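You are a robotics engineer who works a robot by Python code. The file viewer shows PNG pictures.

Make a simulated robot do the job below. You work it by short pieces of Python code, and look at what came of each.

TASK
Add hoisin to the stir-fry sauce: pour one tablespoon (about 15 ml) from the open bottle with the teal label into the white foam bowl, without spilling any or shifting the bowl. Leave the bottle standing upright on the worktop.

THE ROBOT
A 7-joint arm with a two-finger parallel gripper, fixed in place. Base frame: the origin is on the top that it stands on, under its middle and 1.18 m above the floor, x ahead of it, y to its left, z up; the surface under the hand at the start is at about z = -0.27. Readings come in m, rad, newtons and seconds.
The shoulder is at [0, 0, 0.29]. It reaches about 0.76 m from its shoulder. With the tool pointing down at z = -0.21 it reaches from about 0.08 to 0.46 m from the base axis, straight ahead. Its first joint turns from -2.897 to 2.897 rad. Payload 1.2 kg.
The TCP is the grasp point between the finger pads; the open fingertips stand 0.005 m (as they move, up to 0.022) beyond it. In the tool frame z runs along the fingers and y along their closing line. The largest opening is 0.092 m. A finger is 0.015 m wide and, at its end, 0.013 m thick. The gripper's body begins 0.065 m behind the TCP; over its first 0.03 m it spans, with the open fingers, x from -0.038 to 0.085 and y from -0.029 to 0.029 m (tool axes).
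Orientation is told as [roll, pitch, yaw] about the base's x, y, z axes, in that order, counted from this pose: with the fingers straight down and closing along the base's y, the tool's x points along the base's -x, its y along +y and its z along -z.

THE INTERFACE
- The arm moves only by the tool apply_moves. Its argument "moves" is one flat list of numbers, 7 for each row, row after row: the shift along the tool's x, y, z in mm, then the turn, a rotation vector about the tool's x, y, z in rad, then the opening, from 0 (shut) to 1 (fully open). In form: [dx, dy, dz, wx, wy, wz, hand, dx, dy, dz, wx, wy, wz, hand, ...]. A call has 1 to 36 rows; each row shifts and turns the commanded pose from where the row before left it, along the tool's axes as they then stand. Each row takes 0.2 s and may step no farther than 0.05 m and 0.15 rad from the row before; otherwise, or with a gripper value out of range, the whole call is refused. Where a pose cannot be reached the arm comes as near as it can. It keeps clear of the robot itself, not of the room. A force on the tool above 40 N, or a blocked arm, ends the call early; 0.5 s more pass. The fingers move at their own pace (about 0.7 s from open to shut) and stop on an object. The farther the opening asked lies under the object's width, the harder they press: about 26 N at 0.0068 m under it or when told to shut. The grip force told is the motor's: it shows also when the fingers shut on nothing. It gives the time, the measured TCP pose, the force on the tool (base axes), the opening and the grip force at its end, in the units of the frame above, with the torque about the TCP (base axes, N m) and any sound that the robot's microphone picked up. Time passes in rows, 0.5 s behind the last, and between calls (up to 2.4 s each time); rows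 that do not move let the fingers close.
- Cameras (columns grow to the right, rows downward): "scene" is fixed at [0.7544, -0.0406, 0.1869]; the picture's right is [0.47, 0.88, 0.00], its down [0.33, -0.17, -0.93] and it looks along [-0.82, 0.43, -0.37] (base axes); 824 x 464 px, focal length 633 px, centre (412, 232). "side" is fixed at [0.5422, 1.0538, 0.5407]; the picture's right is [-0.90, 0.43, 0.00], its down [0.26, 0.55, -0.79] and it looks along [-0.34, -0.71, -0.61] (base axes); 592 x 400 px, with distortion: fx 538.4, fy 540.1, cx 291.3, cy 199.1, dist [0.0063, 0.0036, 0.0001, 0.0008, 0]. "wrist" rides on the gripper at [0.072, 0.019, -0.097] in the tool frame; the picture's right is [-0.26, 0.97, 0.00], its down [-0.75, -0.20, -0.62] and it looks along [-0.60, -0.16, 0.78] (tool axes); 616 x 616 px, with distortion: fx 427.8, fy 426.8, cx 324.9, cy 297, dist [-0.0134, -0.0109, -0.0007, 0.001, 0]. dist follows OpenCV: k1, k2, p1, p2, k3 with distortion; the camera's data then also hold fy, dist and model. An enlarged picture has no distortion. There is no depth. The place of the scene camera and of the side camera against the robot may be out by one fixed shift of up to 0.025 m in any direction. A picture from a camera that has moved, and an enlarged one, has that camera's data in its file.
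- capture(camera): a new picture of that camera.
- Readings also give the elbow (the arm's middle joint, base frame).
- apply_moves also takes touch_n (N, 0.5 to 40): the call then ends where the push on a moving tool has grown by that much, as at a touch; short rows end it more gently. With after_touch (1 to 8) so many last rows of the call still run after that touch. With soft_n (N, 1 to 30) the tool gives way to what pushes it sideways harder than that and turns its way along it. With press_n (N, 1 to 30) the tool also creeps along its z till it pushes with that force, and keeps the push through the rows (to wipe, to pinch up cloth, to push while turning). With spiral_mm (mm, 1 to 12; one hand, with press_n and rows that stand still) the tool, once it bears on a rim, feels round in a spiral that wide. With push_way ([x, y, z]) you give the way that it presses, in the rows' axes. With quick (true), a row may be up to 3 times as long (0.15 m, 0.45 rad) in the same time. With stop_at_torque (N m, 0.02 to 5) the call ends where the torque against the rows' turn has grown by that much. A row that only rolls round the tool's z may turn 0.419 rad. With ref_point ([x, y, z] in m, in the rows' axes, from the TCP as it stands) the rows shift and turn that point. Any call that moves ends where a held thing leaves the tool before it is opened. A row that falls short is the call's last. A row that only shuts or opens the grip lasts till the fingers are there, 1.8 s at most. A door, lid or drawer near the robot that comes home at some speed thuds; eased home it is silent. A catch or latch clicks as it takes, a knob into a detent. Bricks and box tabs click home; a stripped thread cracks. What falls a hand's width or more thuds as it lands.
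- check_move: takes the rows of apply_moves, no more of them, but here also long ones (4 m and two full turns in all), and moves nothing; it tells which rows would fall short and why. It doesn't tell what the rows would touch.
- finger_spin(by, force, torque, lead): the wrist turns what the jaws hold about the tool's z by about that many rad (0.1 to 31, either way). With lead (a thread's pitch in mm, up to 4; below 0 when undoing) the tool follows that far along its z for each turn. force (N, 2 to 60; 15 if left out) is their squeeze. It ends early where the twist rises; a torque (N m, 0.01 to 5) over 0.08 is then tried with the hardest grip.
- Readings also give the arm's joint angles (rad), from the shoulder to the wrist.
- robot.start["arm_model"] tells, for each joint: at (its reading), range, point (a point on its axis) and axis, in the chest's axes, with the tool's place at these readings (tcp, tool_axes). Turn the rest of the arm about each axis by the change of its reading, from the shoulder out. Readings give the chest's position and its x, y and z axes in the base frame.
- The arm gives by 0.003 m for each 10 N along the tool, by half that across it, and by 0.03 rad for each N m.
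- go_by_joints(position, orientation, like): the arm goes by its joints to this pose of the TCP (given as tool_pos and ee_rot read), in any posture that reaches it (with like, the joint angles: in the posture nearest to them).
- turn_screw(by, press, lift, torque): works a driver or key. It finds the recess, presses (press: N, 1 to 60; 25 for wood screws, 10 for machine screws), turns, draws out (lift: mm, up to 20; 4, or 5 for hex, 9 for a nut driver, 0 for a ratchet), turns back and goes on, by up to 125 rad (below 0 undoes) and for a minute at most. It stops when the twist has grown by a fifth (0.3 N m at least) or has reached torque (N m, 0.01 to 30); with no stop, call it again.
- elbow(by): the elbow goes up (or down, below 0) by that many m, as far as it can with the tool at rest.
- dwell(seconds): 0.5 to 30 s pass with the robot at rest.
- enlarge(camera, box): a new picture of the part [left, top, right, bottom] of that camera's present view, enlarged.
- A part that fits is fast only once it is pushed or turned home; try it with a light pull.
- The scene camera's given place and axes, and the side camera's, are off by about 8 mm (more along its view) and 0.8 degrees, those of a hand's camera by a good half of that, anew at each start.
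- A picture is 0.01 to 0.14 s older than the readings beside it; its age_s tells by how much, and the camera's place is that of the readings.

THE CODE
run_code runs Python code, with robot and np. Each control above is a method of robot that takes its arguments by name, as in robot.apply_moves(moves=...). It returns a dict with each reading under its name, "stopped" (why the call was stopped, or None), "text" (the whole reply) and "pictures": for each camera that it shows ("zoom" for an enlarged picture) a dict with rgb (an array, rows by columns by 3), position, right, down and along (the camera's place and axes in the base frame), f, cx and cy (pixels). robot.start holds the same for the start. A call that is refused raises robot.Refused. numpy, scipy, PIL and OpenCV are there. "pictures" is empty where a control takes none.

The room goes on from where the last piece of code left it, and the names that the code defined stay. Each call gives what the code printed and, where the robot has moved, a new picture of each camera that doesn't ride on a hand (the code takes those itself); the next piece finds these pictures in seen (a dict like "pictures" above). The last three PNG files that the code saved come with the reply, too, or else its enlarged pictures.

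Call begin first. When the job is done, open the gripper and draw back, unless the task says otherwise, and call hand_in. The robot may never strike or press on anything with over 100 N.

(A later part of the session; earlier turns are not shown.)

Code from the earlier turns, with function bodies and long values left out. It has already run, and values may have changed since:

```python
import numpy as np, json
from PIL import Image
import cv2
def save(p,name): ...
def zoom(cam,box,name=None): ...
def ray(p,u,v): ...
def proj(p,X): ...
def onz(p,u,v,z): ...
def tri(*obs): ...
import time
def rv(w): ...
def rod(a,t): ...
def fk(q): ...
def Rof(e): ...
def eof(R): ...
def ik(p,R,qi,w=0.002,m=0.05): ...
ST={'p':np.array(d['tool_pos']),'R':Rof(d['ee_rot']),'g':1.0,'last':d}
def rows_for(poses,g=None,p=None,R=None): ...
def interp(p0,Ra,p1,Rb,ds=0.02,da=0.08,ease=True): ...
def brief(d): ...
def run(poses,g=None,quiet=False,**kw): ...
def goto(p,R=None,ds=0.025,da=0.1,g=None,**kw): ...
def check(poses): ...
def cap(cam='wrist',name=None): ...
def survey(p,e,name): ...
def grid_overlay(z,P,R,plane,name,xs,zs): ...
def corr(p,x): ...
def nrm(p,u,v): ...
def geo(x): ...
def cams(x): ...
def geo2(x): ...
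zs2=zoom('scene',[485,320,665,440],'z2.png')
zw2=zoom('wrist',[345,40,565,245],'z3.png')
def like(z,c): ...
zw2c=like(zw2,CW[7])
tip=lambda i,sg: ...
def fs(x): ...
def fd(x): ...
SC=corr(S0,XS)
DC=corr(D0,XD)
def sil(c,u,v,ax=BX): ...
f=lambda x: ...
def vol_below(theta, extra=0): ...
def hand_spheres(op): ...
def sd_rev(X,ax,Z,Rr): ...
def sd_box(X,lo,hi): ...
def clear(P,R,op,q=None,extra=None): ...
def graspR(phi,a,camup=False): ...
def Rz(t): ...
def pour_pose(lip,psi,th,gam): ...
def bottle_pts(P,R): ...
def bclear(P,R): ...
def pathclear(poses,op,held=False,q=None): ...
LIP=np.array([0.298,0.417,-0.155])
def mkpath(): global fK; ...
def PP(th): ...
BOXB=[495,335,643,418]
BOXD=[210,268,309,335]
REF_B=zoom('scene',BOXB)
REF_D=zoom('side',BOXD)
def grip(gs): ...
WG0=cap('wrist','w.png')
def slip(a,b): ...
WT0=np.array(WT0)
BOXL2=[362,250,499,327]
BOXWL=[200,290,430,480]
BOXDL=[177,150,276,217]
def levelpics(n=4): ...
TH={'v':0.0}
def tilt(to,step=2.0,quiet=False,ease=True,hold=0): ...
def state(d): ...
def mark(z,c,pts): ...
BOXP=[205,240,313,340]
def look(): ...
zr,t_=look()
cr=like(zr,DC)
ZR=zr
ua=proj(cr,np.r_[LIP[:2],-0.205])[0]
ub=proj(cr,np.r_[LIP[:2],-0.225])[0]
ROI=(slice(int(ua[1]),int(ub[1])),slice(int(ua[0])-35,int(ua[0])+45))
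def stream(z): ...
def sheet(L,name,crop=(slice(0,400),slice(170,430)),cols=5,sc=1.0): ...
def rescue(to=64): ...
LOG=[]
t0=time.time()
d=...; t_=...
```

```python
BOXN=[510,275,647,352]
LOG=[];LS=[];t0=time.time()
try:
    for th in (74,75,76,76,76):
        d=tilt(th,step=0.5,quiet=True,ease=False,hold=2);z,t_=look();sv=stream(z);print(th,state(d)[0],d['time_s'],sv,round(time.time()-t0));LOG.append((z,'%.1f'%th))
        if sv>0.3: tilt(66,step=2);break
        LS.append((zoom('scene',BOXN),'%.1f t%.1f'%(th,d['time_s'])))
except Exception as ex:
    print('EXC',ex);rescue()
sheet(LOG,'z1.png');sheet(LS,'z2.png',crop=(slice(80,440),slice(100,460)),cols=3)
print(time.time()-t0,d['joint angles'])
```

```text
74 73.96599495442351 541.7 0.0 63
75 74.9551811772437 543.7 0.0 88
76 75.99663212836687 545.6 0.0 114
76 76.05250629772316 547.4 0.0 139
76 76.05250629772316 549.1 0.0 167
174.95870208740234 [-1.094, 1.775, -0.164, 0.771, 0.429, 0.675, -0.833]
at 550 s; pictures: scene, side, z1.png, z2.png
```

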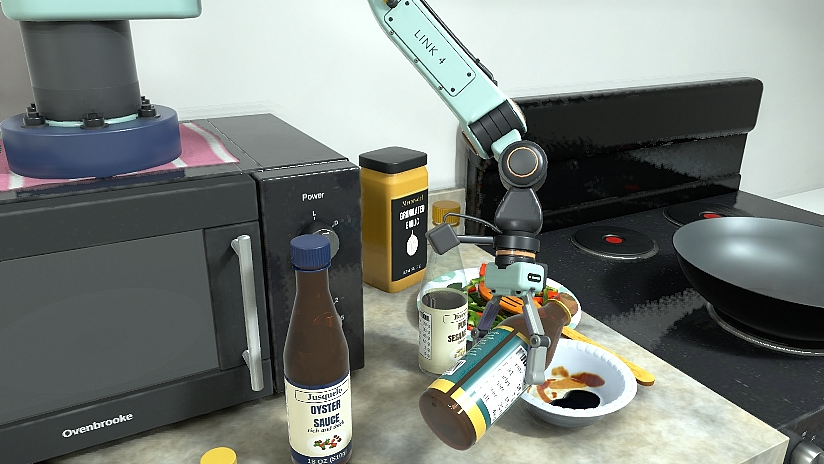

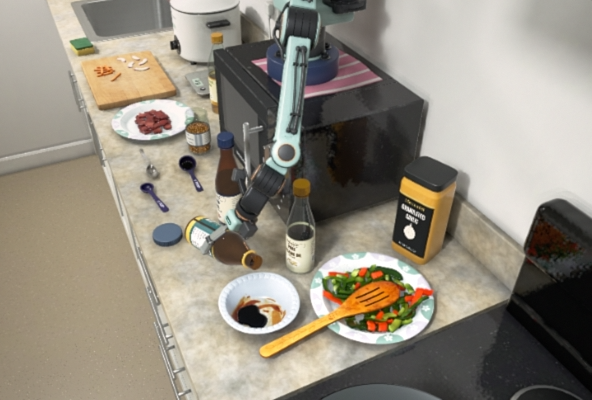

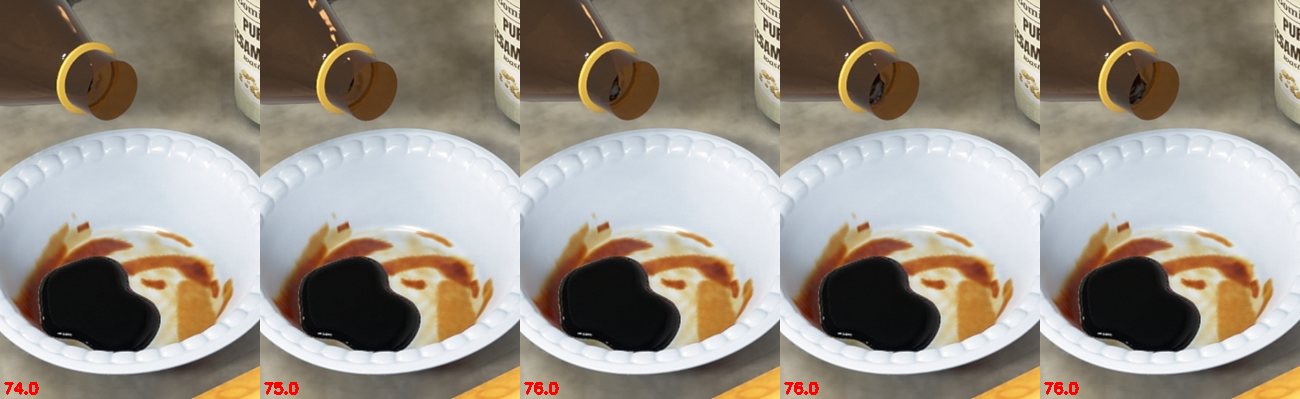

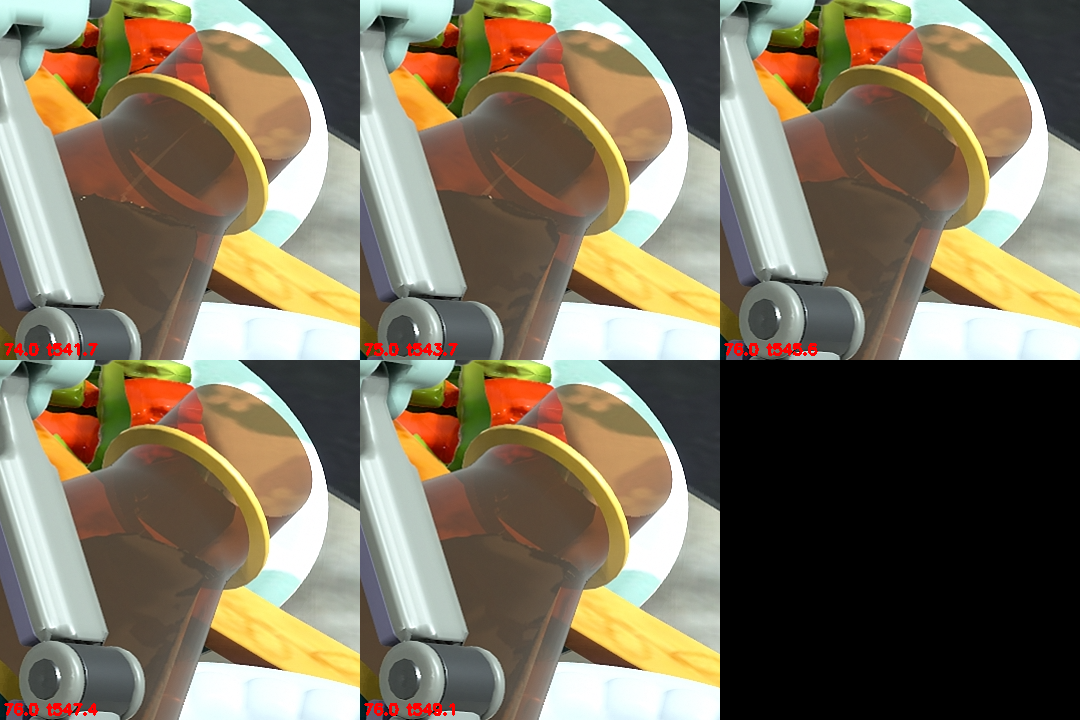

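```python
LOG=[];LS=[];t0=time.time()
try:
    for th in (76.7,77.4,78,78,78):
        d=tilt(th,step=0.5,quiet=True,ease=False,hold=2);z,t_=look();sv=stream(z);print(th,state(d)[:2],d['time_s'],sv,round(time.time()-t0));LOG.append((z,'%.1f'%th))
        if sv>0.3: tilt(68,step=2);break
        LS.append((zoom('scene',BOXN),'%.1f t%.1f'%(th,d['time_s'])))
except Exception as ex:
    print('EXC',ex);rescue()
sheet(LOG,'z1.png');sheet(LS,'z2.png',crop=(slice(80,440),slice(100,460)),cols=3)
print(time.time()-t0,d['joint angles'])
```

```text
76.7 (np.float64(76.56720508366581), array([ 0.298 ,  0.4163, -0.1517])) 554.1 0.0 55
77.4 (np.float64(77.32890781502076), array([ 0.2987,  0.4163, -0.1539])) 556.4 0.0 81
78 (np.float64(77.86703465038038), array([ 0.299 ,  0.4168, -0.1532])) 558.3 0.0 130
78 (np.float64(77.86703465038038), array([ 0.299 ,  0.4168, -0.1532])) 560.1 0.0 179
78 (np.float64(77.86703465038038), array([ 0.299 ,  0.4168, -0.1532])) 561.8 0.0 219
230.10899662971497 [-1.11, 1.789, -0.188, 0.74, 0.442, 0.723, -0.838]
at 563 s; pictures: scene, side, z1.png, z2.png
```

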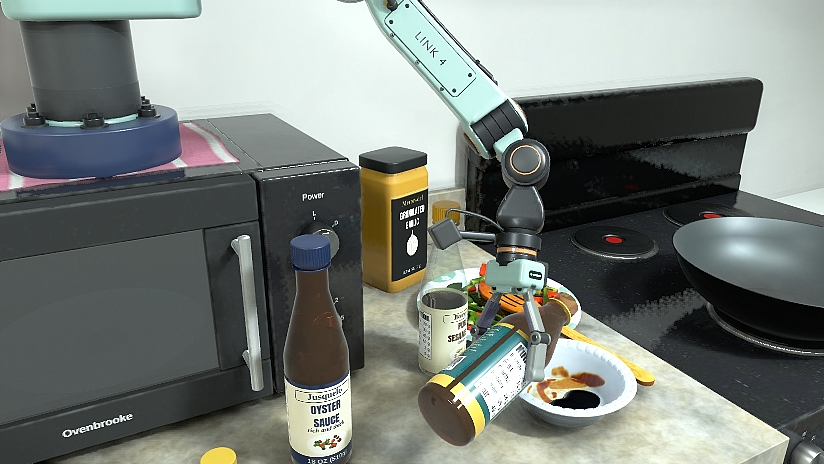

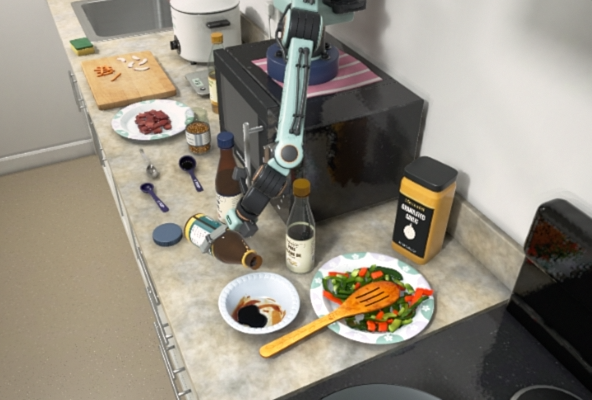

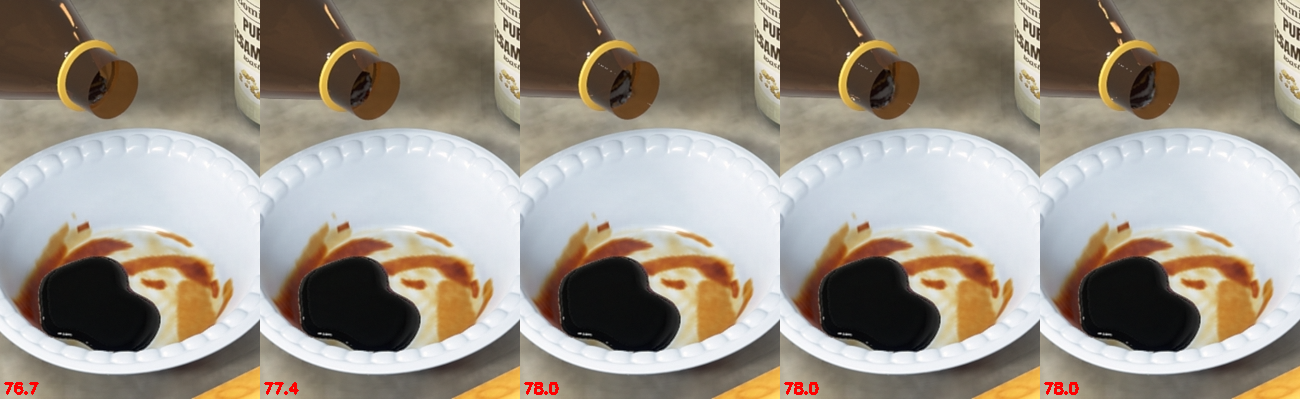

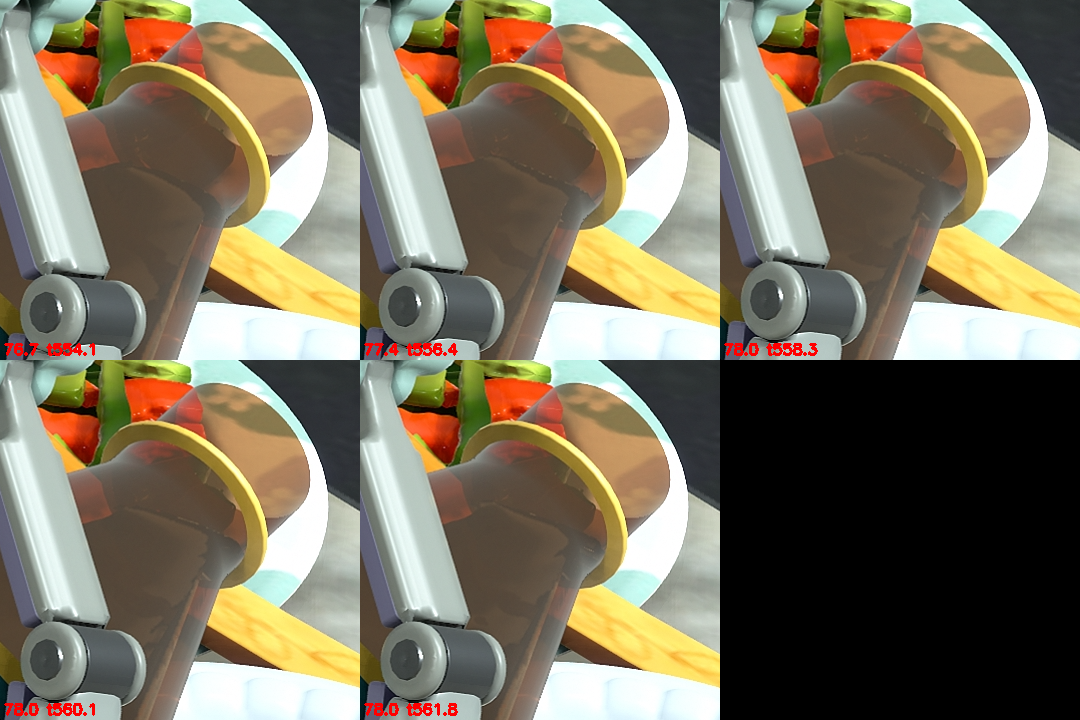

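```python
LOG=[];LS=[];t0=time.time()
try:
    for th in (78.7,79.4,80,80,80):
        d=tilt(th,step=0.5,quiet=True,ease=False,hold=2);z,t_=look();sv=stream(z);print(th,state(d)[:2],d['time_s'],sv,round(time.time()-t0));LOG.append((z,'%.1f'%th))
        if sv>0.3: tilt(70,step=2);break
        LS.append((zoom('scene',BOXN),'%.1f t%.1f'%(th,d['time_s'])))
except Exception as ex:
    print('EXC',ex);rescue()
sheet(LOG,'z1.png');sheet(LS,'z2.png',crop=(slice(80,440),slice(100,460)),cols=3)
print(time.time()-t0,d['joint angles'])
```

```text
78.7 (np.float64(78.4490730034621), array([ 0.2993,  0.4164, -0.1535])) 566.6 0.0 51
79.4 (np.float64(79.17813997401643), array([ 0.2986,  0.416 , -0.1533])) 568.6 0.0 80
80 (np.float64(79.62458962693088), array([ 0.2991,  0.4161, -0.153 ])) 570.6 0.0 107
80 (np.float64(79.62458962693088), array([ 0.2991,  0.4161, -0.153 ])) 572.4 0.0 139
80 (np.float64(79.62458962693088), array([ 0.2991,  0.4161, -0.153 ])) 574.1 0.0 165
172.6842520236969 [-1.126, 1.805, -0.213, 0.705, 0.452, 0.773, -0.843]
at 575 s; pictures: scene, side, z1.png, z2.png
```

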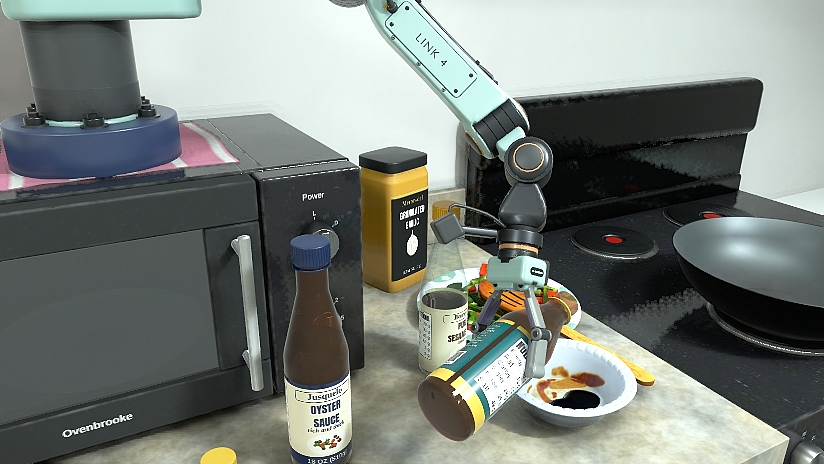

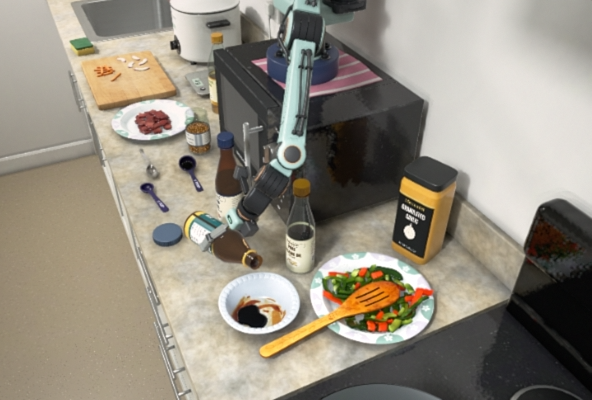

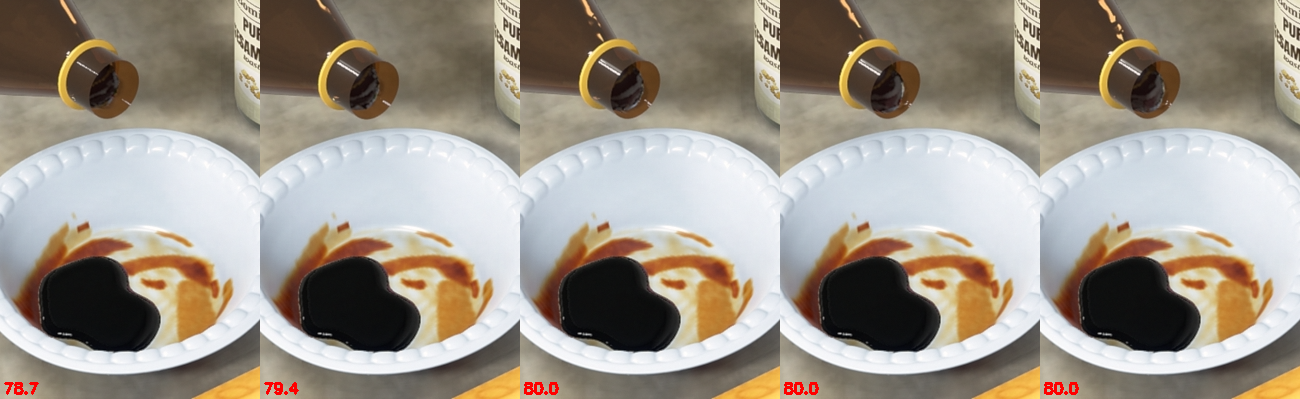

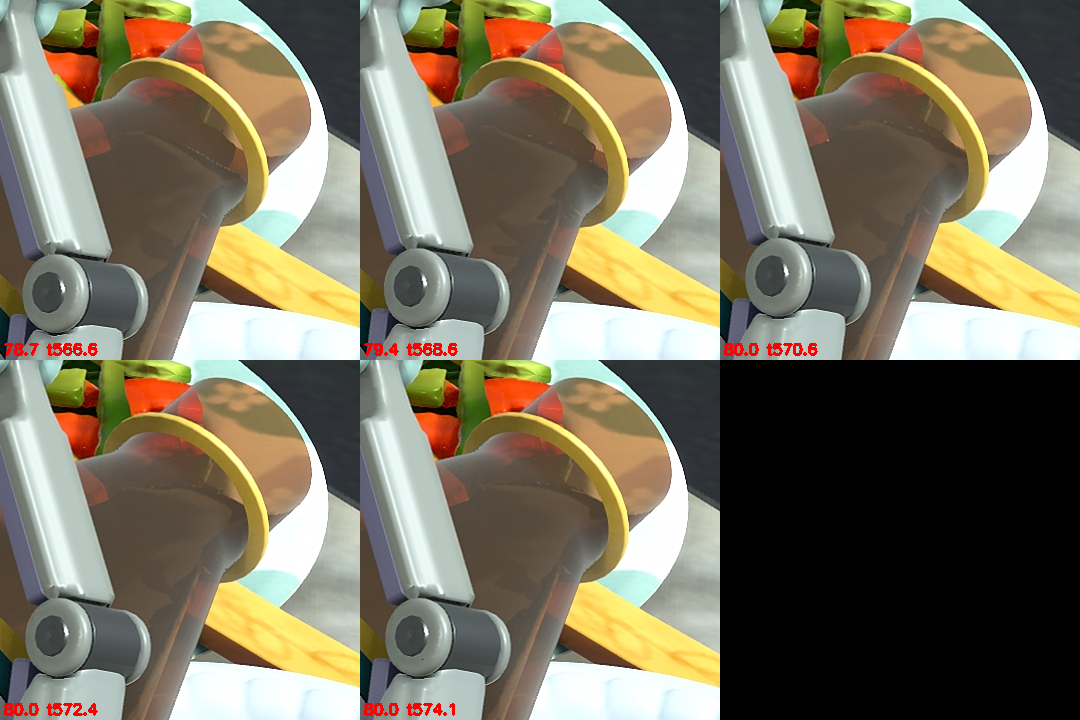

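```python
def dark(z):
    a=z['rgb'].astype(float);w=np.percentile(a[170:215,230:400].mean(2),70)
    return int((a[150:365,180:420].max(2)<0.33*w).sum())
print('dark0',dark(ZR),[dark(z) for z,_ in LOG]);DK0=np.mean([dark(z) for z,_ in LOG])
LOG=[];t0=time.time();seen_n=0
try:
    for th in (80.8,81.5,81.5,81.5,81.5,81.5,81.5,81.5):
        d=tilt(th,step=0.5,quiet=True,ease=False,hold=2);z,t_=look();sv=stream(z);dk=dark(z)-DK0;print(th,round(state(d)[0],2),d['time_s'],round(sv,2),dk,round(time.time()-t0));LOG.append((z,'%.1f t%.1f'%(th,d['time_s'])))
        if sv>0.3 or dk>150: seen_n+=1
        if seen_n>=2 or sv>12: break
    if seen_n:
        d=tilt(75,step=1.5,quiet=True,ease=False,hold=2)
        for i in range(2):
            z,_=look();LOG.append((z,'back t%.1f'%d['time_s']));print(stream(z),dark(z)-DK0);d=robot.dwell(seconds=1)
except Exception as ex:
    print('EXC',ex);rescue(72)
sheet(LOG,'z1.png');zoom('scene',[500,290,660,420],'z2.png')
print(time.time()-t0,d['joint angles'],TH)
```

```text
dark0 8761 [8698, 8696, 8678, 8682, 8677]
80.8 80.72 578.9 0.0 -17.200000000000728 60
81.5 81.26 580.5 0.0 -16.200000000000728 84
81.5 81.16 581.8 0.0 -21.200000000000728 106
81.5 81.16 583.1 0.0 321.7999999999993 141
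81.5 81.16 584.4 0.0 274.7999999999993 180
0.0 -124.20000000000073
0.0 -616.2000000000007
416.123238325119 [-1.086, 1.766, -0.154, 0.796, 0.419, 0.642, -0.827] {'v': 75.0}
at 591 s; pictures: scene, side, z1.png, z2.png
```

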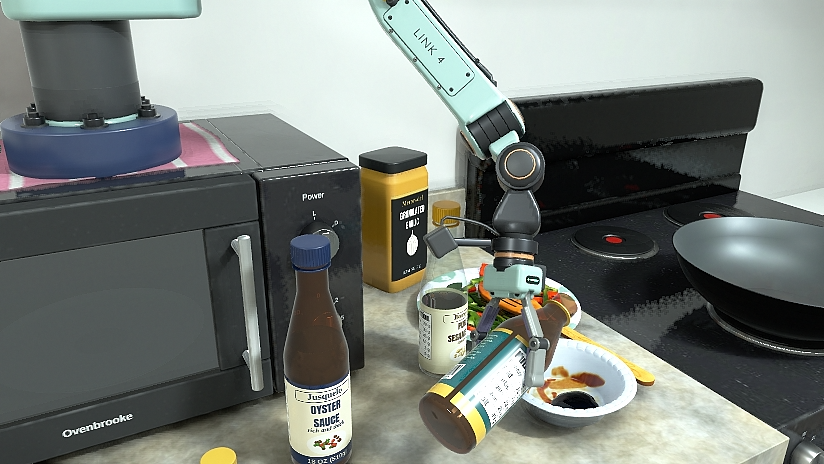

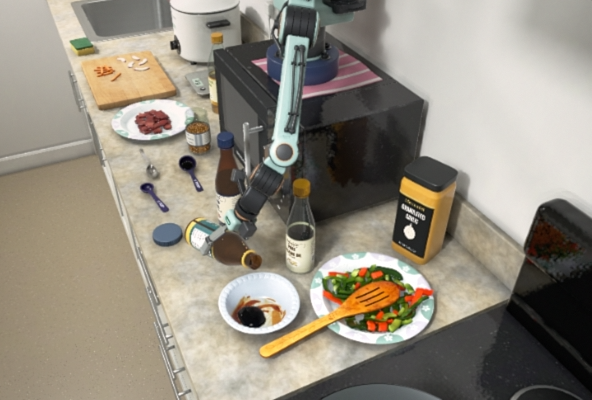

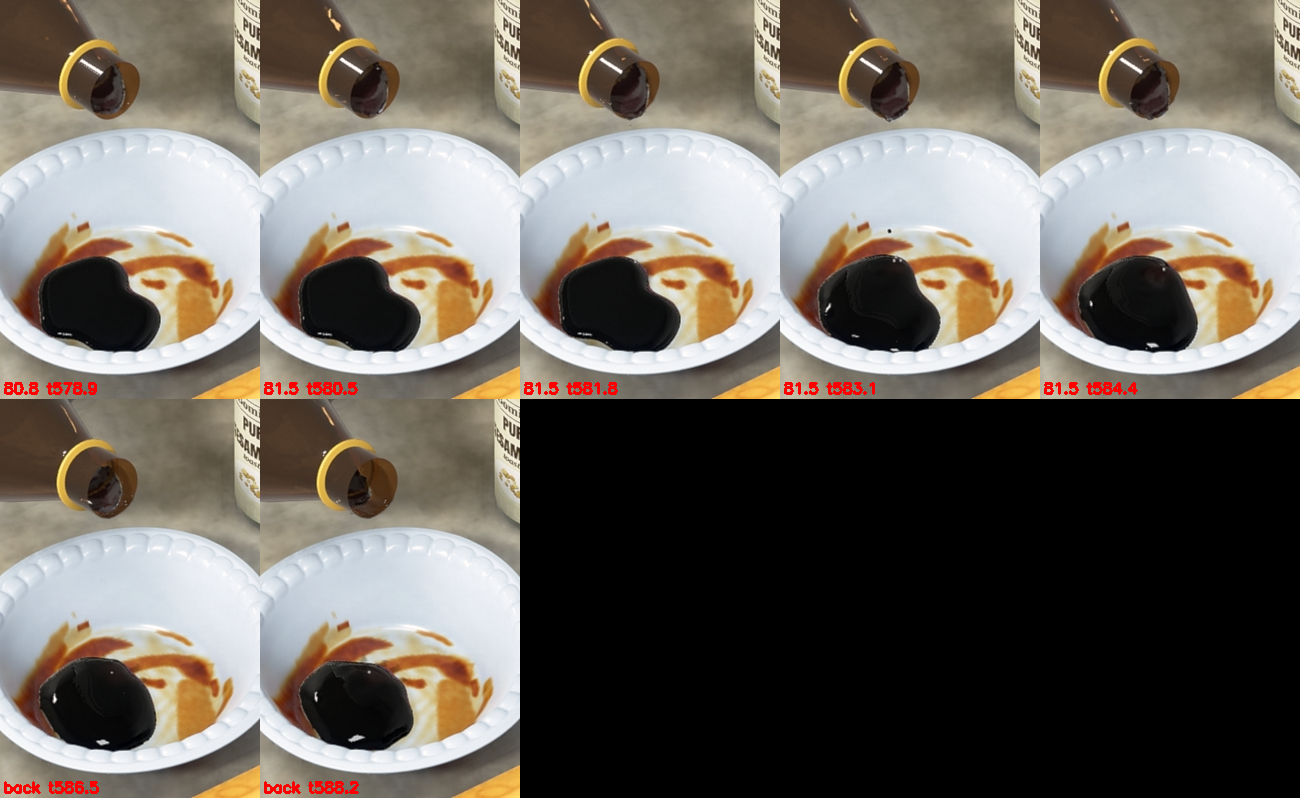

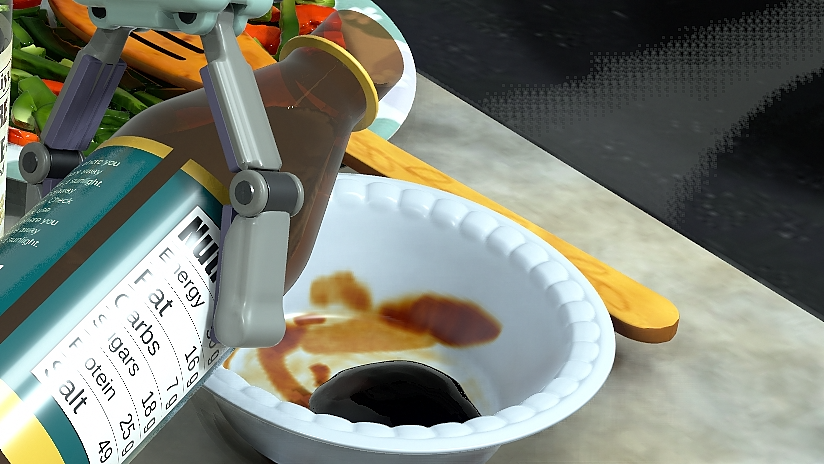

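```python
LOG=[];t0=time.time()
try:
    d=tilt(82.8,step=1.2,quiet=True,ease=False,hold=2)
    for i in range(6):
        z,t_=look();sv=stream(z);dk=dark(z)-DK0;print(round(state(d)[0],2),d['time_s'],round(sv,2),round(dk),round(time.time()-t0));LOG.append((z,'%.1f t%.1f'%(TH['v'],d['time_s'])))
        if sv>14 or dk>5000 or i==5: break
        d=tilt(82.8,quiet=True,ease=False,hold=2)
    d=tilt(74,step=1.5,quiet=True,ease=False,hold=2)
    z,_=look();LOG.append((z,'back t%.1f'%d['time_s']));print(stream(z),dark(z)-DK0)
except Exception as ex:
    print('EXC',ex);rescue(72)
sheet(LOG,'z1.png',cols=4);zoom('scene',[500,290,660,420],'z2.png')
print(time.time()-t0,d['joint angles'],TH)
```

```text
82.42 595.8 0.0 -713 83
82.42 597.2 0.0 -741 102
82.42 598.5 0.0 309 153
82.42 599.9 0.0 -586 192
82.42 600.8 0.0 494 198
82.42 601.5 0.0 496 205
0.0 542.7999999999993
283.4996609687805 [-1.077, 1.765, -0.147, 0.803, 0.407, 0.628, -0.824] {'v': 74.0}
at 605 s; pictures: scene, side, z1.png, z2.png
```

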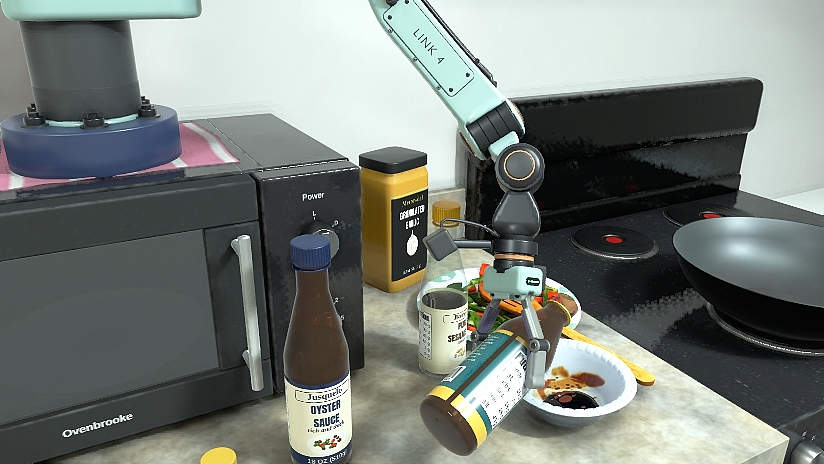

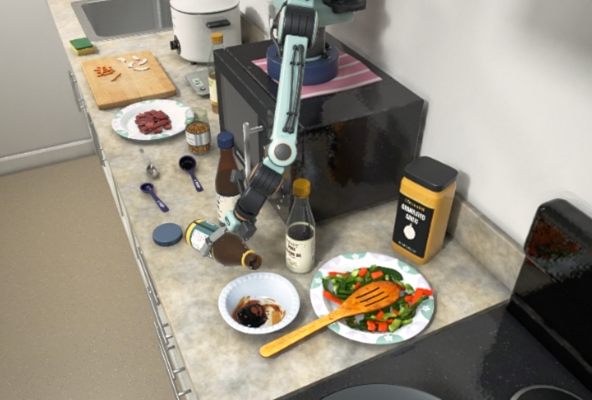

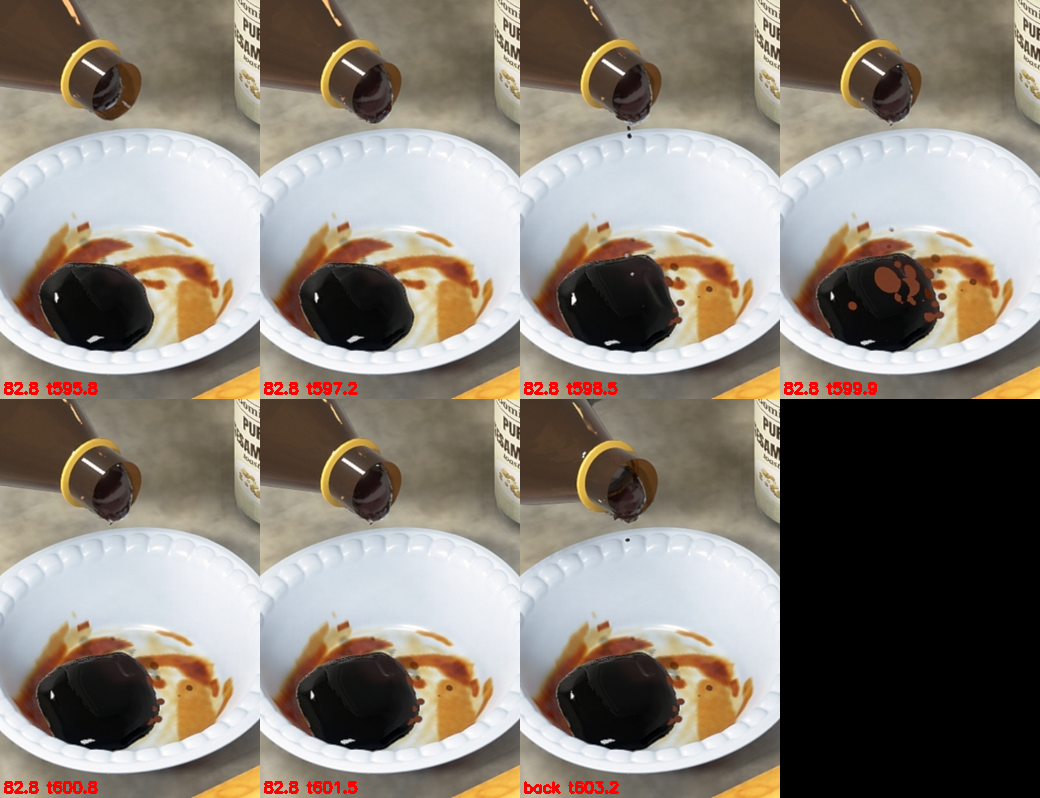

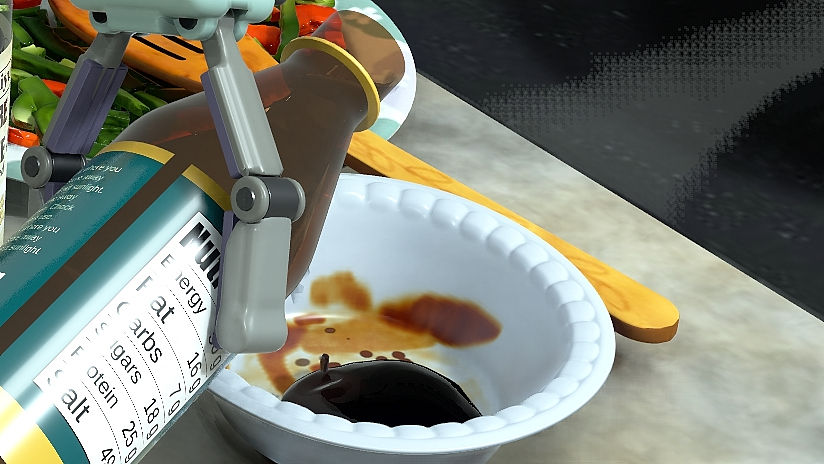

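```python
t0=time.time()
d=tilt(68,step=1.5,quiet=True,hold=3);print(d['time_s'],time.time()-t0)
d=robot.dwell(seconds=2);print(d['time_s'],time.time()-t0)
zoom('side',[210,268,309,335],'z1.png');zoom('side',[222,238,288,282],'z2.png');zoom('scene',[490,330,680,450],'z3.png');print(time.time()-t0)
```

```text
607.2 23.112812757492065
609.5 74.57513523101807
103.46854567527771
at 611 s; pictures: scene, side, z1.png, z2.png, z3.png
```

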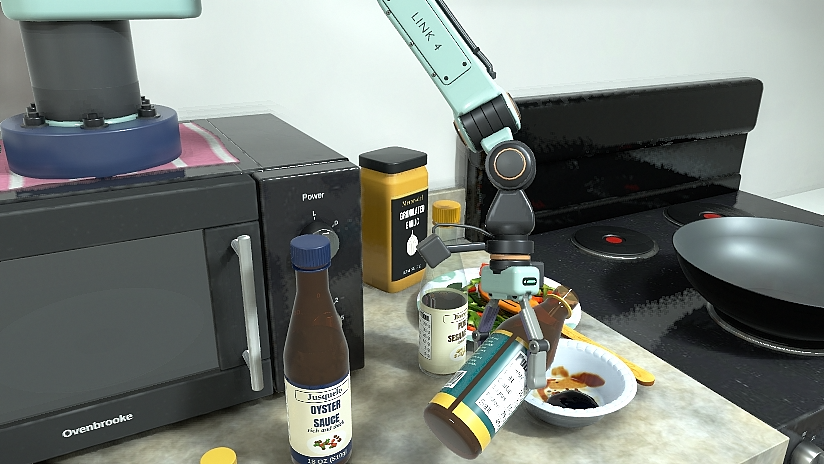

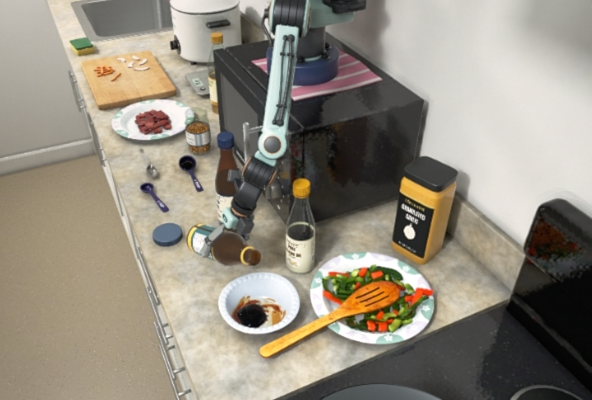

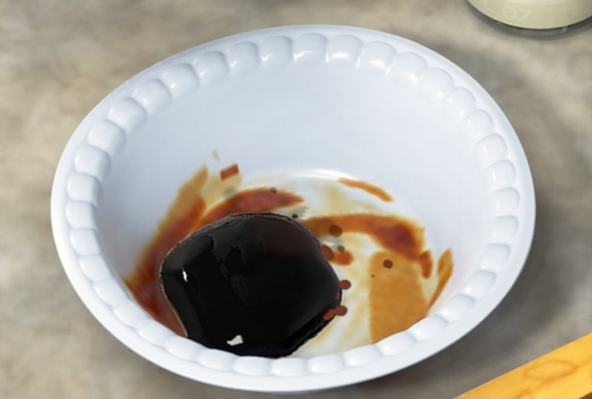

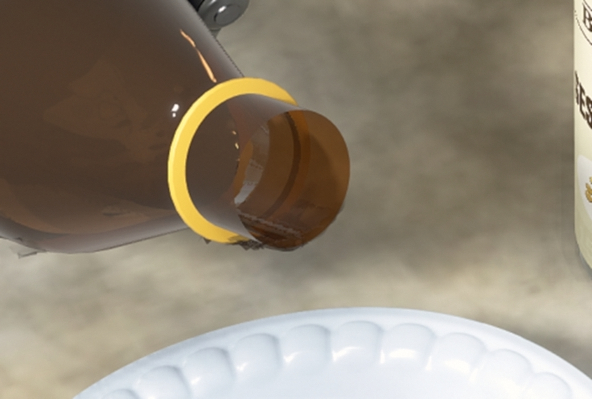

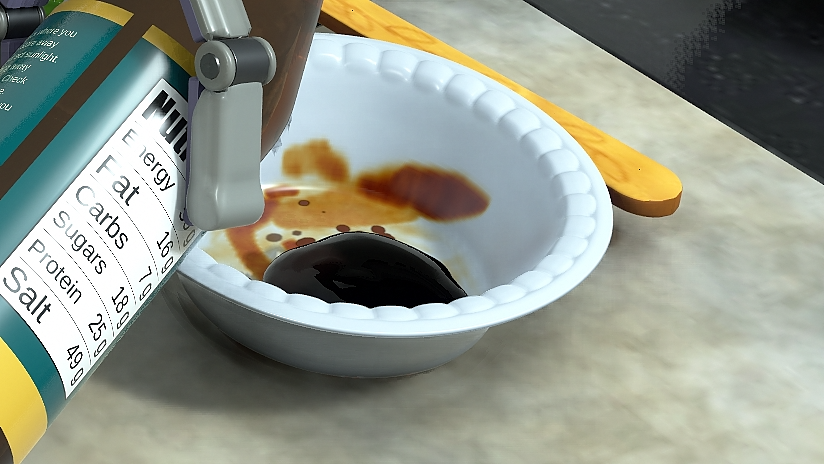

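```python
t0=time.time()
d=tilt(48,step=3,quiet=True);print(d['time_s'],time.time()-t0)
d=tilt(0,step=4,quiet=False);print(d['time_s'],time.time()-t0)
d=robot.dwell(seconds=4);print(d['time_s'],time.time()-t0,d['mean force'])
zoom('wrist',BOXWL,'z1.png');zoom('scene',BOXL2,'z2.png');zoom('side',BOXDL,'z3.png');print(time.time()-t0)
```

```text
616.6 94.7134461402893
t 620.6 pos [0.2964, 0.2448, -0.1131] rot [0.005, -0.919, 1.998] F [0.6, -0.1, -6.0] None T [-0.01, 0.02, 0.0] open 0.0631 24.9 q [-0.133, 1.646, 0.049, 1.264, -0.908, 0.391, -1.567] stop None
  >> joints allow a turn about the tool's z of: [5.585, -1.745]
  err mm [0.7 0.1 1.4] rad [-0.0067  0.0002 -0.0051]
620.6 214.09063959121704
624.8 256.66228580474854 [0.05, -0.1, -4.81]
266.56608152389526
at 625 s; pictures: scene, side, z1.png, z2.png, z3.png
```

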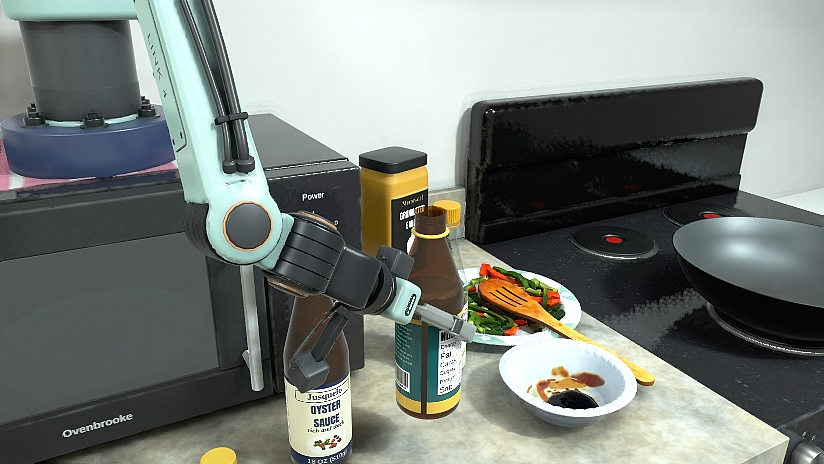

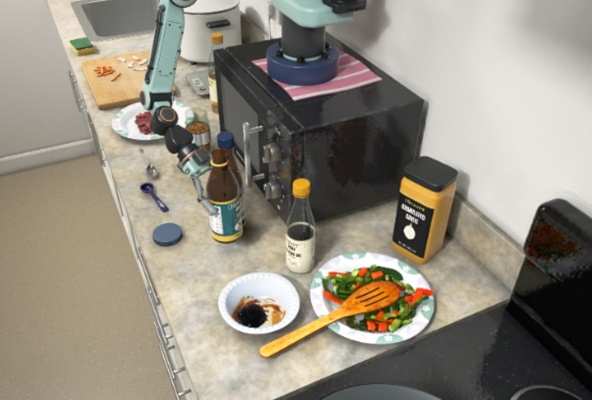

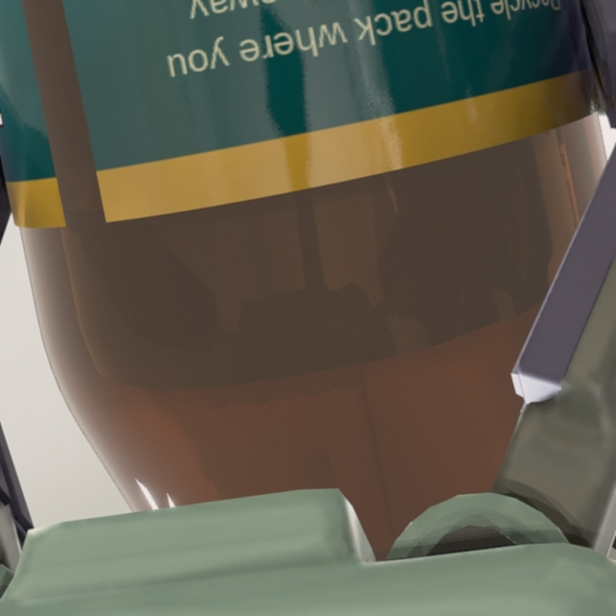

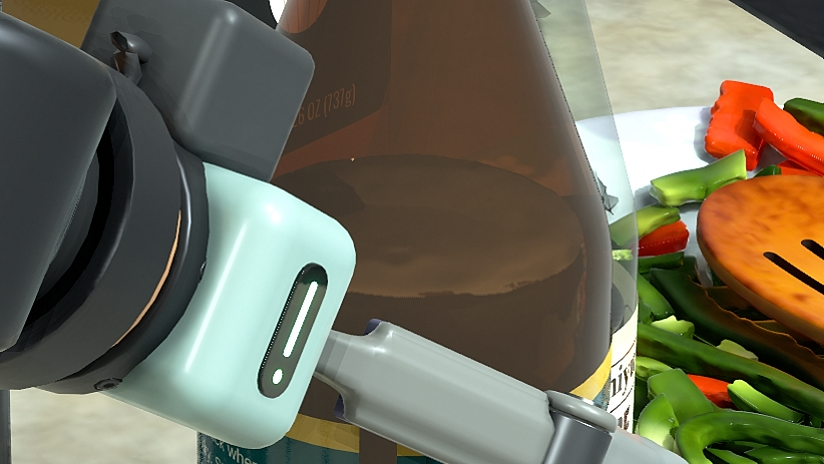

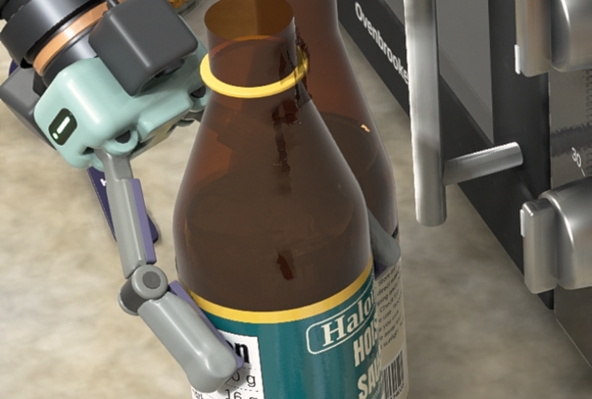

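```python
t0=time.time();WT1=[]
for i in range(4):
    t1=time.time();d=robot.dwell(seconds=8);WT1.append((8,d['mean force'][2]));print(d['time_s'],round(time.time()-t1),d['mean force'])
    if time.time()-t0>400: break
zoom('wrist',BOXWL,'z1.png');zoom('scene',BOXL2,'z2.png');zoom('side',BOXDL,'z3.png');print(time.time()-t0)
```

```text
632.8 21 [-0.01, -0.03, -5.0]
640.8 22 [0.12, 0.06, -4.89]
648.8 22 [-0.05, 0.1, -4.83]
656.8 20 [-0.01, 0.04, -4.74]
91.13625693321228
at 657 s; pictures: scene, side, z1.png, z2.png, z3.png
```

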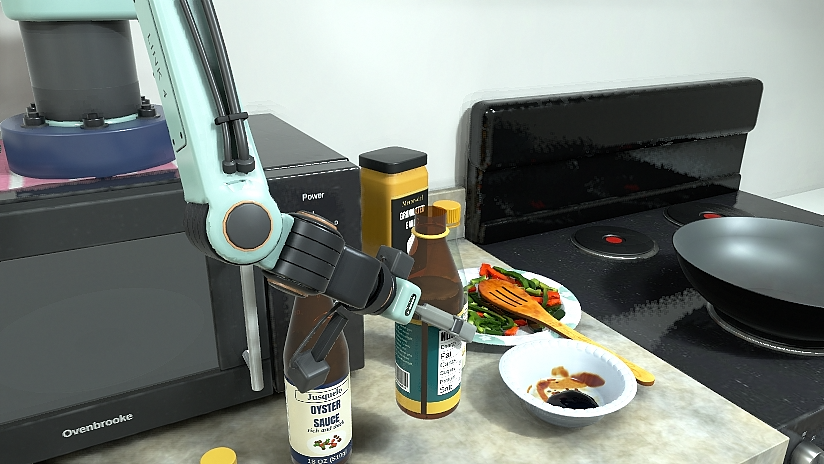

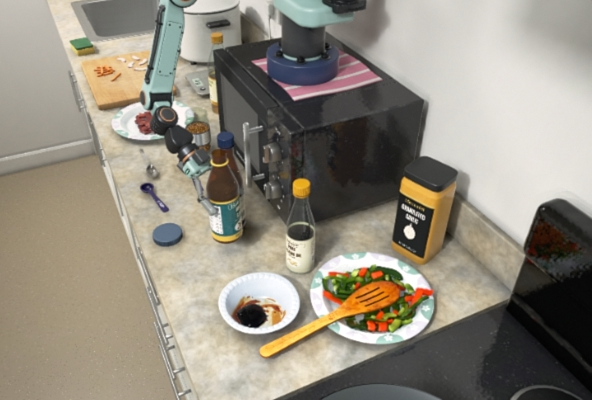

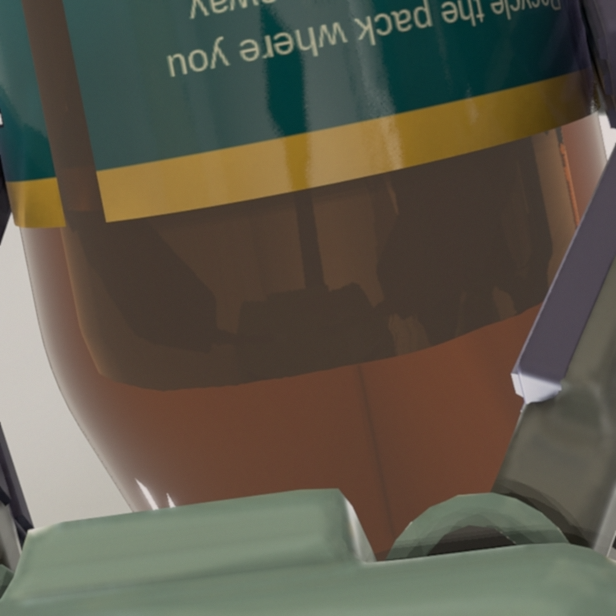

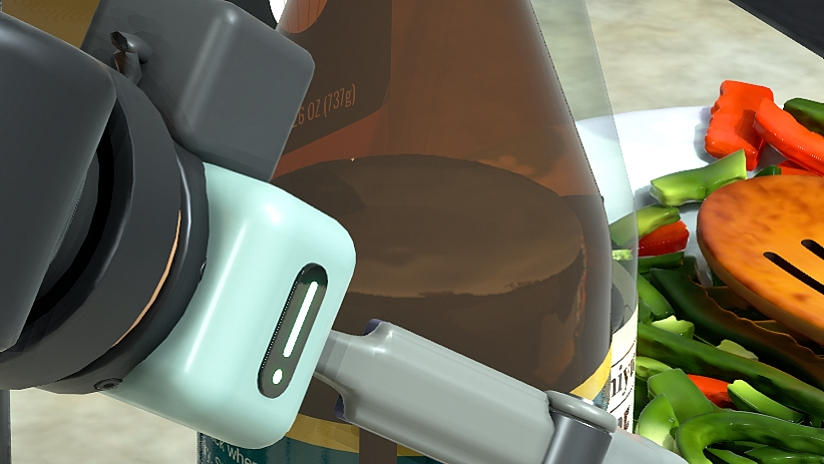

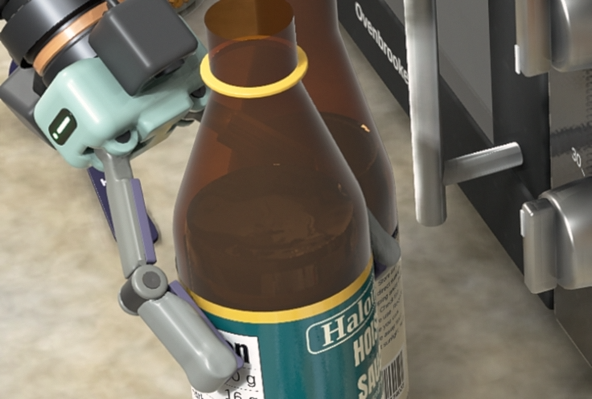

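```python
def weigh(L,n,sec=20,tmax=520):
    t0=time.time()
    for i in range(n):
        d=robot.dwell(seconds=sec);L.append((sec,d['mean force'][2]))
        if time.time()-t0>tmax: break
    a=np.array(L);m=(a[:,0]*a[:,1]).sum()/a[:,0].sum();se=0.14/np.sqrt(a[:,0].sum())
    print(a[:,1],'mean %.4f +- %.4f'%(m,se),'lost N %.3f'%(m-WT0[:,2].mean()),'ml(1.2) %.1f'%((m-WT0[:,2].mean())/9.81/1.2*1000),round(time.time()-t0))
weigh(WT1,10)
LV1=levelpics(2);B1=(zoom('side',BOXD,'z1.png'),zoom('scene',BOXB,'z2.png'))
```

```text
[-5.   -4.89 -4.83 -4.74 -4.87 -4.79 -4.87 -4.82 -4.88 -4.83 -4.88 -4.82 -4.85] mean -4.8485 +- 0.0096 lost N 0.075 ml(1.2) 6.4 567
at 837 s; pictures: scene, side, z1.png, z2.png
```

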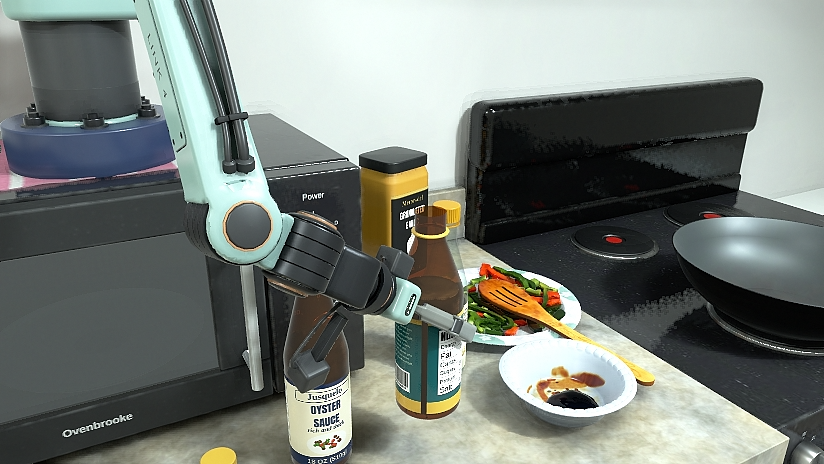

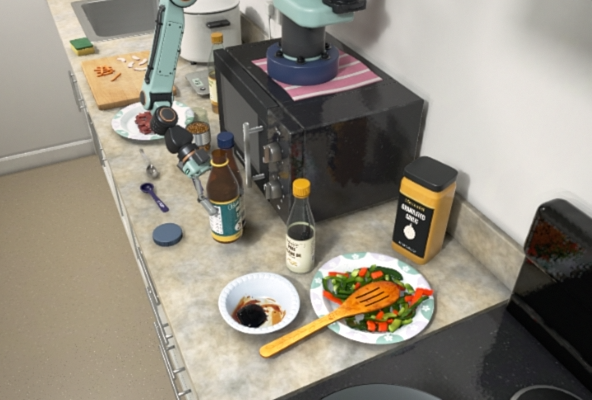

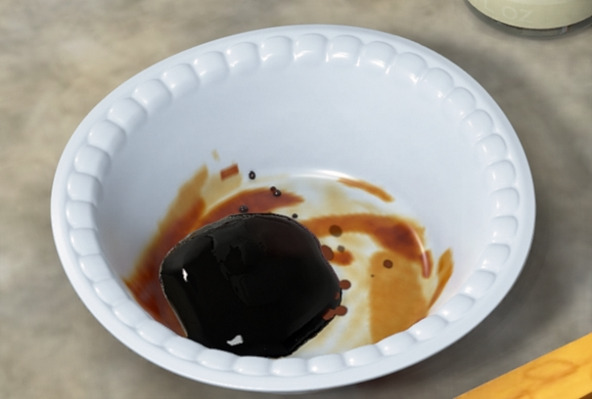

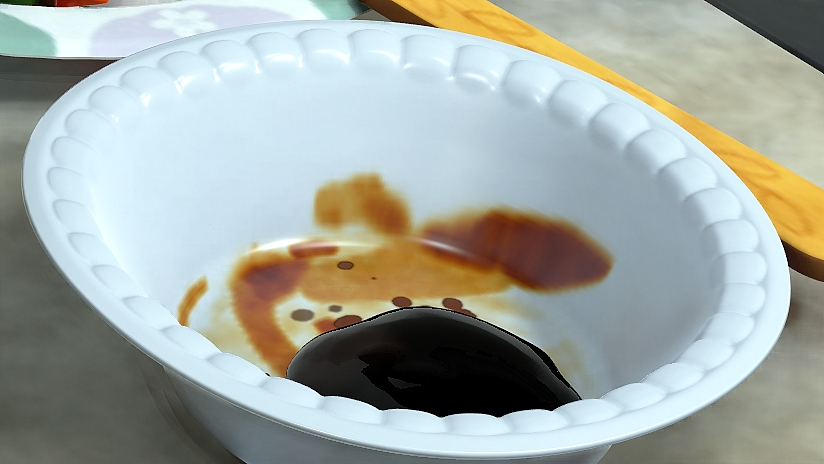

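```python
def gam(im,g=0.45): return (255*(im/255.)**g).astype(np.uint8)
a=np.hstack([gam(REF_B['rgb'][250:450,220:640]),gam(B1[1]['rgb'][250:450,220:640])])
b=np.hstack([gam(REF_D['rgb'][190:390,130:410]),gam(B1[0]['rgb'][190:390,130:410]),gam(cv2.resize(zw2['rgb'][250:460,160:450],(280,200)))])
Image.fromarray(cv2.resize(np.vstack([a,b]),None,fx=1.7,fy=1.7,interpolation=cv2.INTER_CUBIC)).save('z1.png')
def blob(z,seed,thr=60):
    m=(z['rgb'].max(2)<thr).astype(np.uint8);m=cv2.morphologyEx(m,cv2.MORPH_CLOSE,np.ones((3,3),np.uint8))
    cs,_=cv2.findContours(m,cv2.RETR_EXTERNAL,cv2.CHAIN_APPROX_NONE)
    return max([c for c in cs if cv2.pointPolygonTest(c,seed,False)>=0],key=cv2.contourArea)[:,0].astype(float)
c=blob(zw2,(300,350));X=np.array([onz(zw2c,u,v,-0.265) for u,v in c]);print('area mm2',cv2.contourArea((X[:,:2]*1000).astype(np.float32)),X.mean(0),X.min(0),X.max(0))
print('floor spot',tri((zw2c,232,305),(like(zs2,SC),331,289)))
```

```text
area mm2 2534.3961212229915 [ 0.3219  0.4275 -0.265 ] [ 0.2936  0.3977 -0.265 ] [ 0.348   0.4615 -0.265 ]
floor spot (array([ 0.2874,  0.4243, -0.2702]), [0.0005, 0.0005])
at 837 s; pictures: z1.png
```

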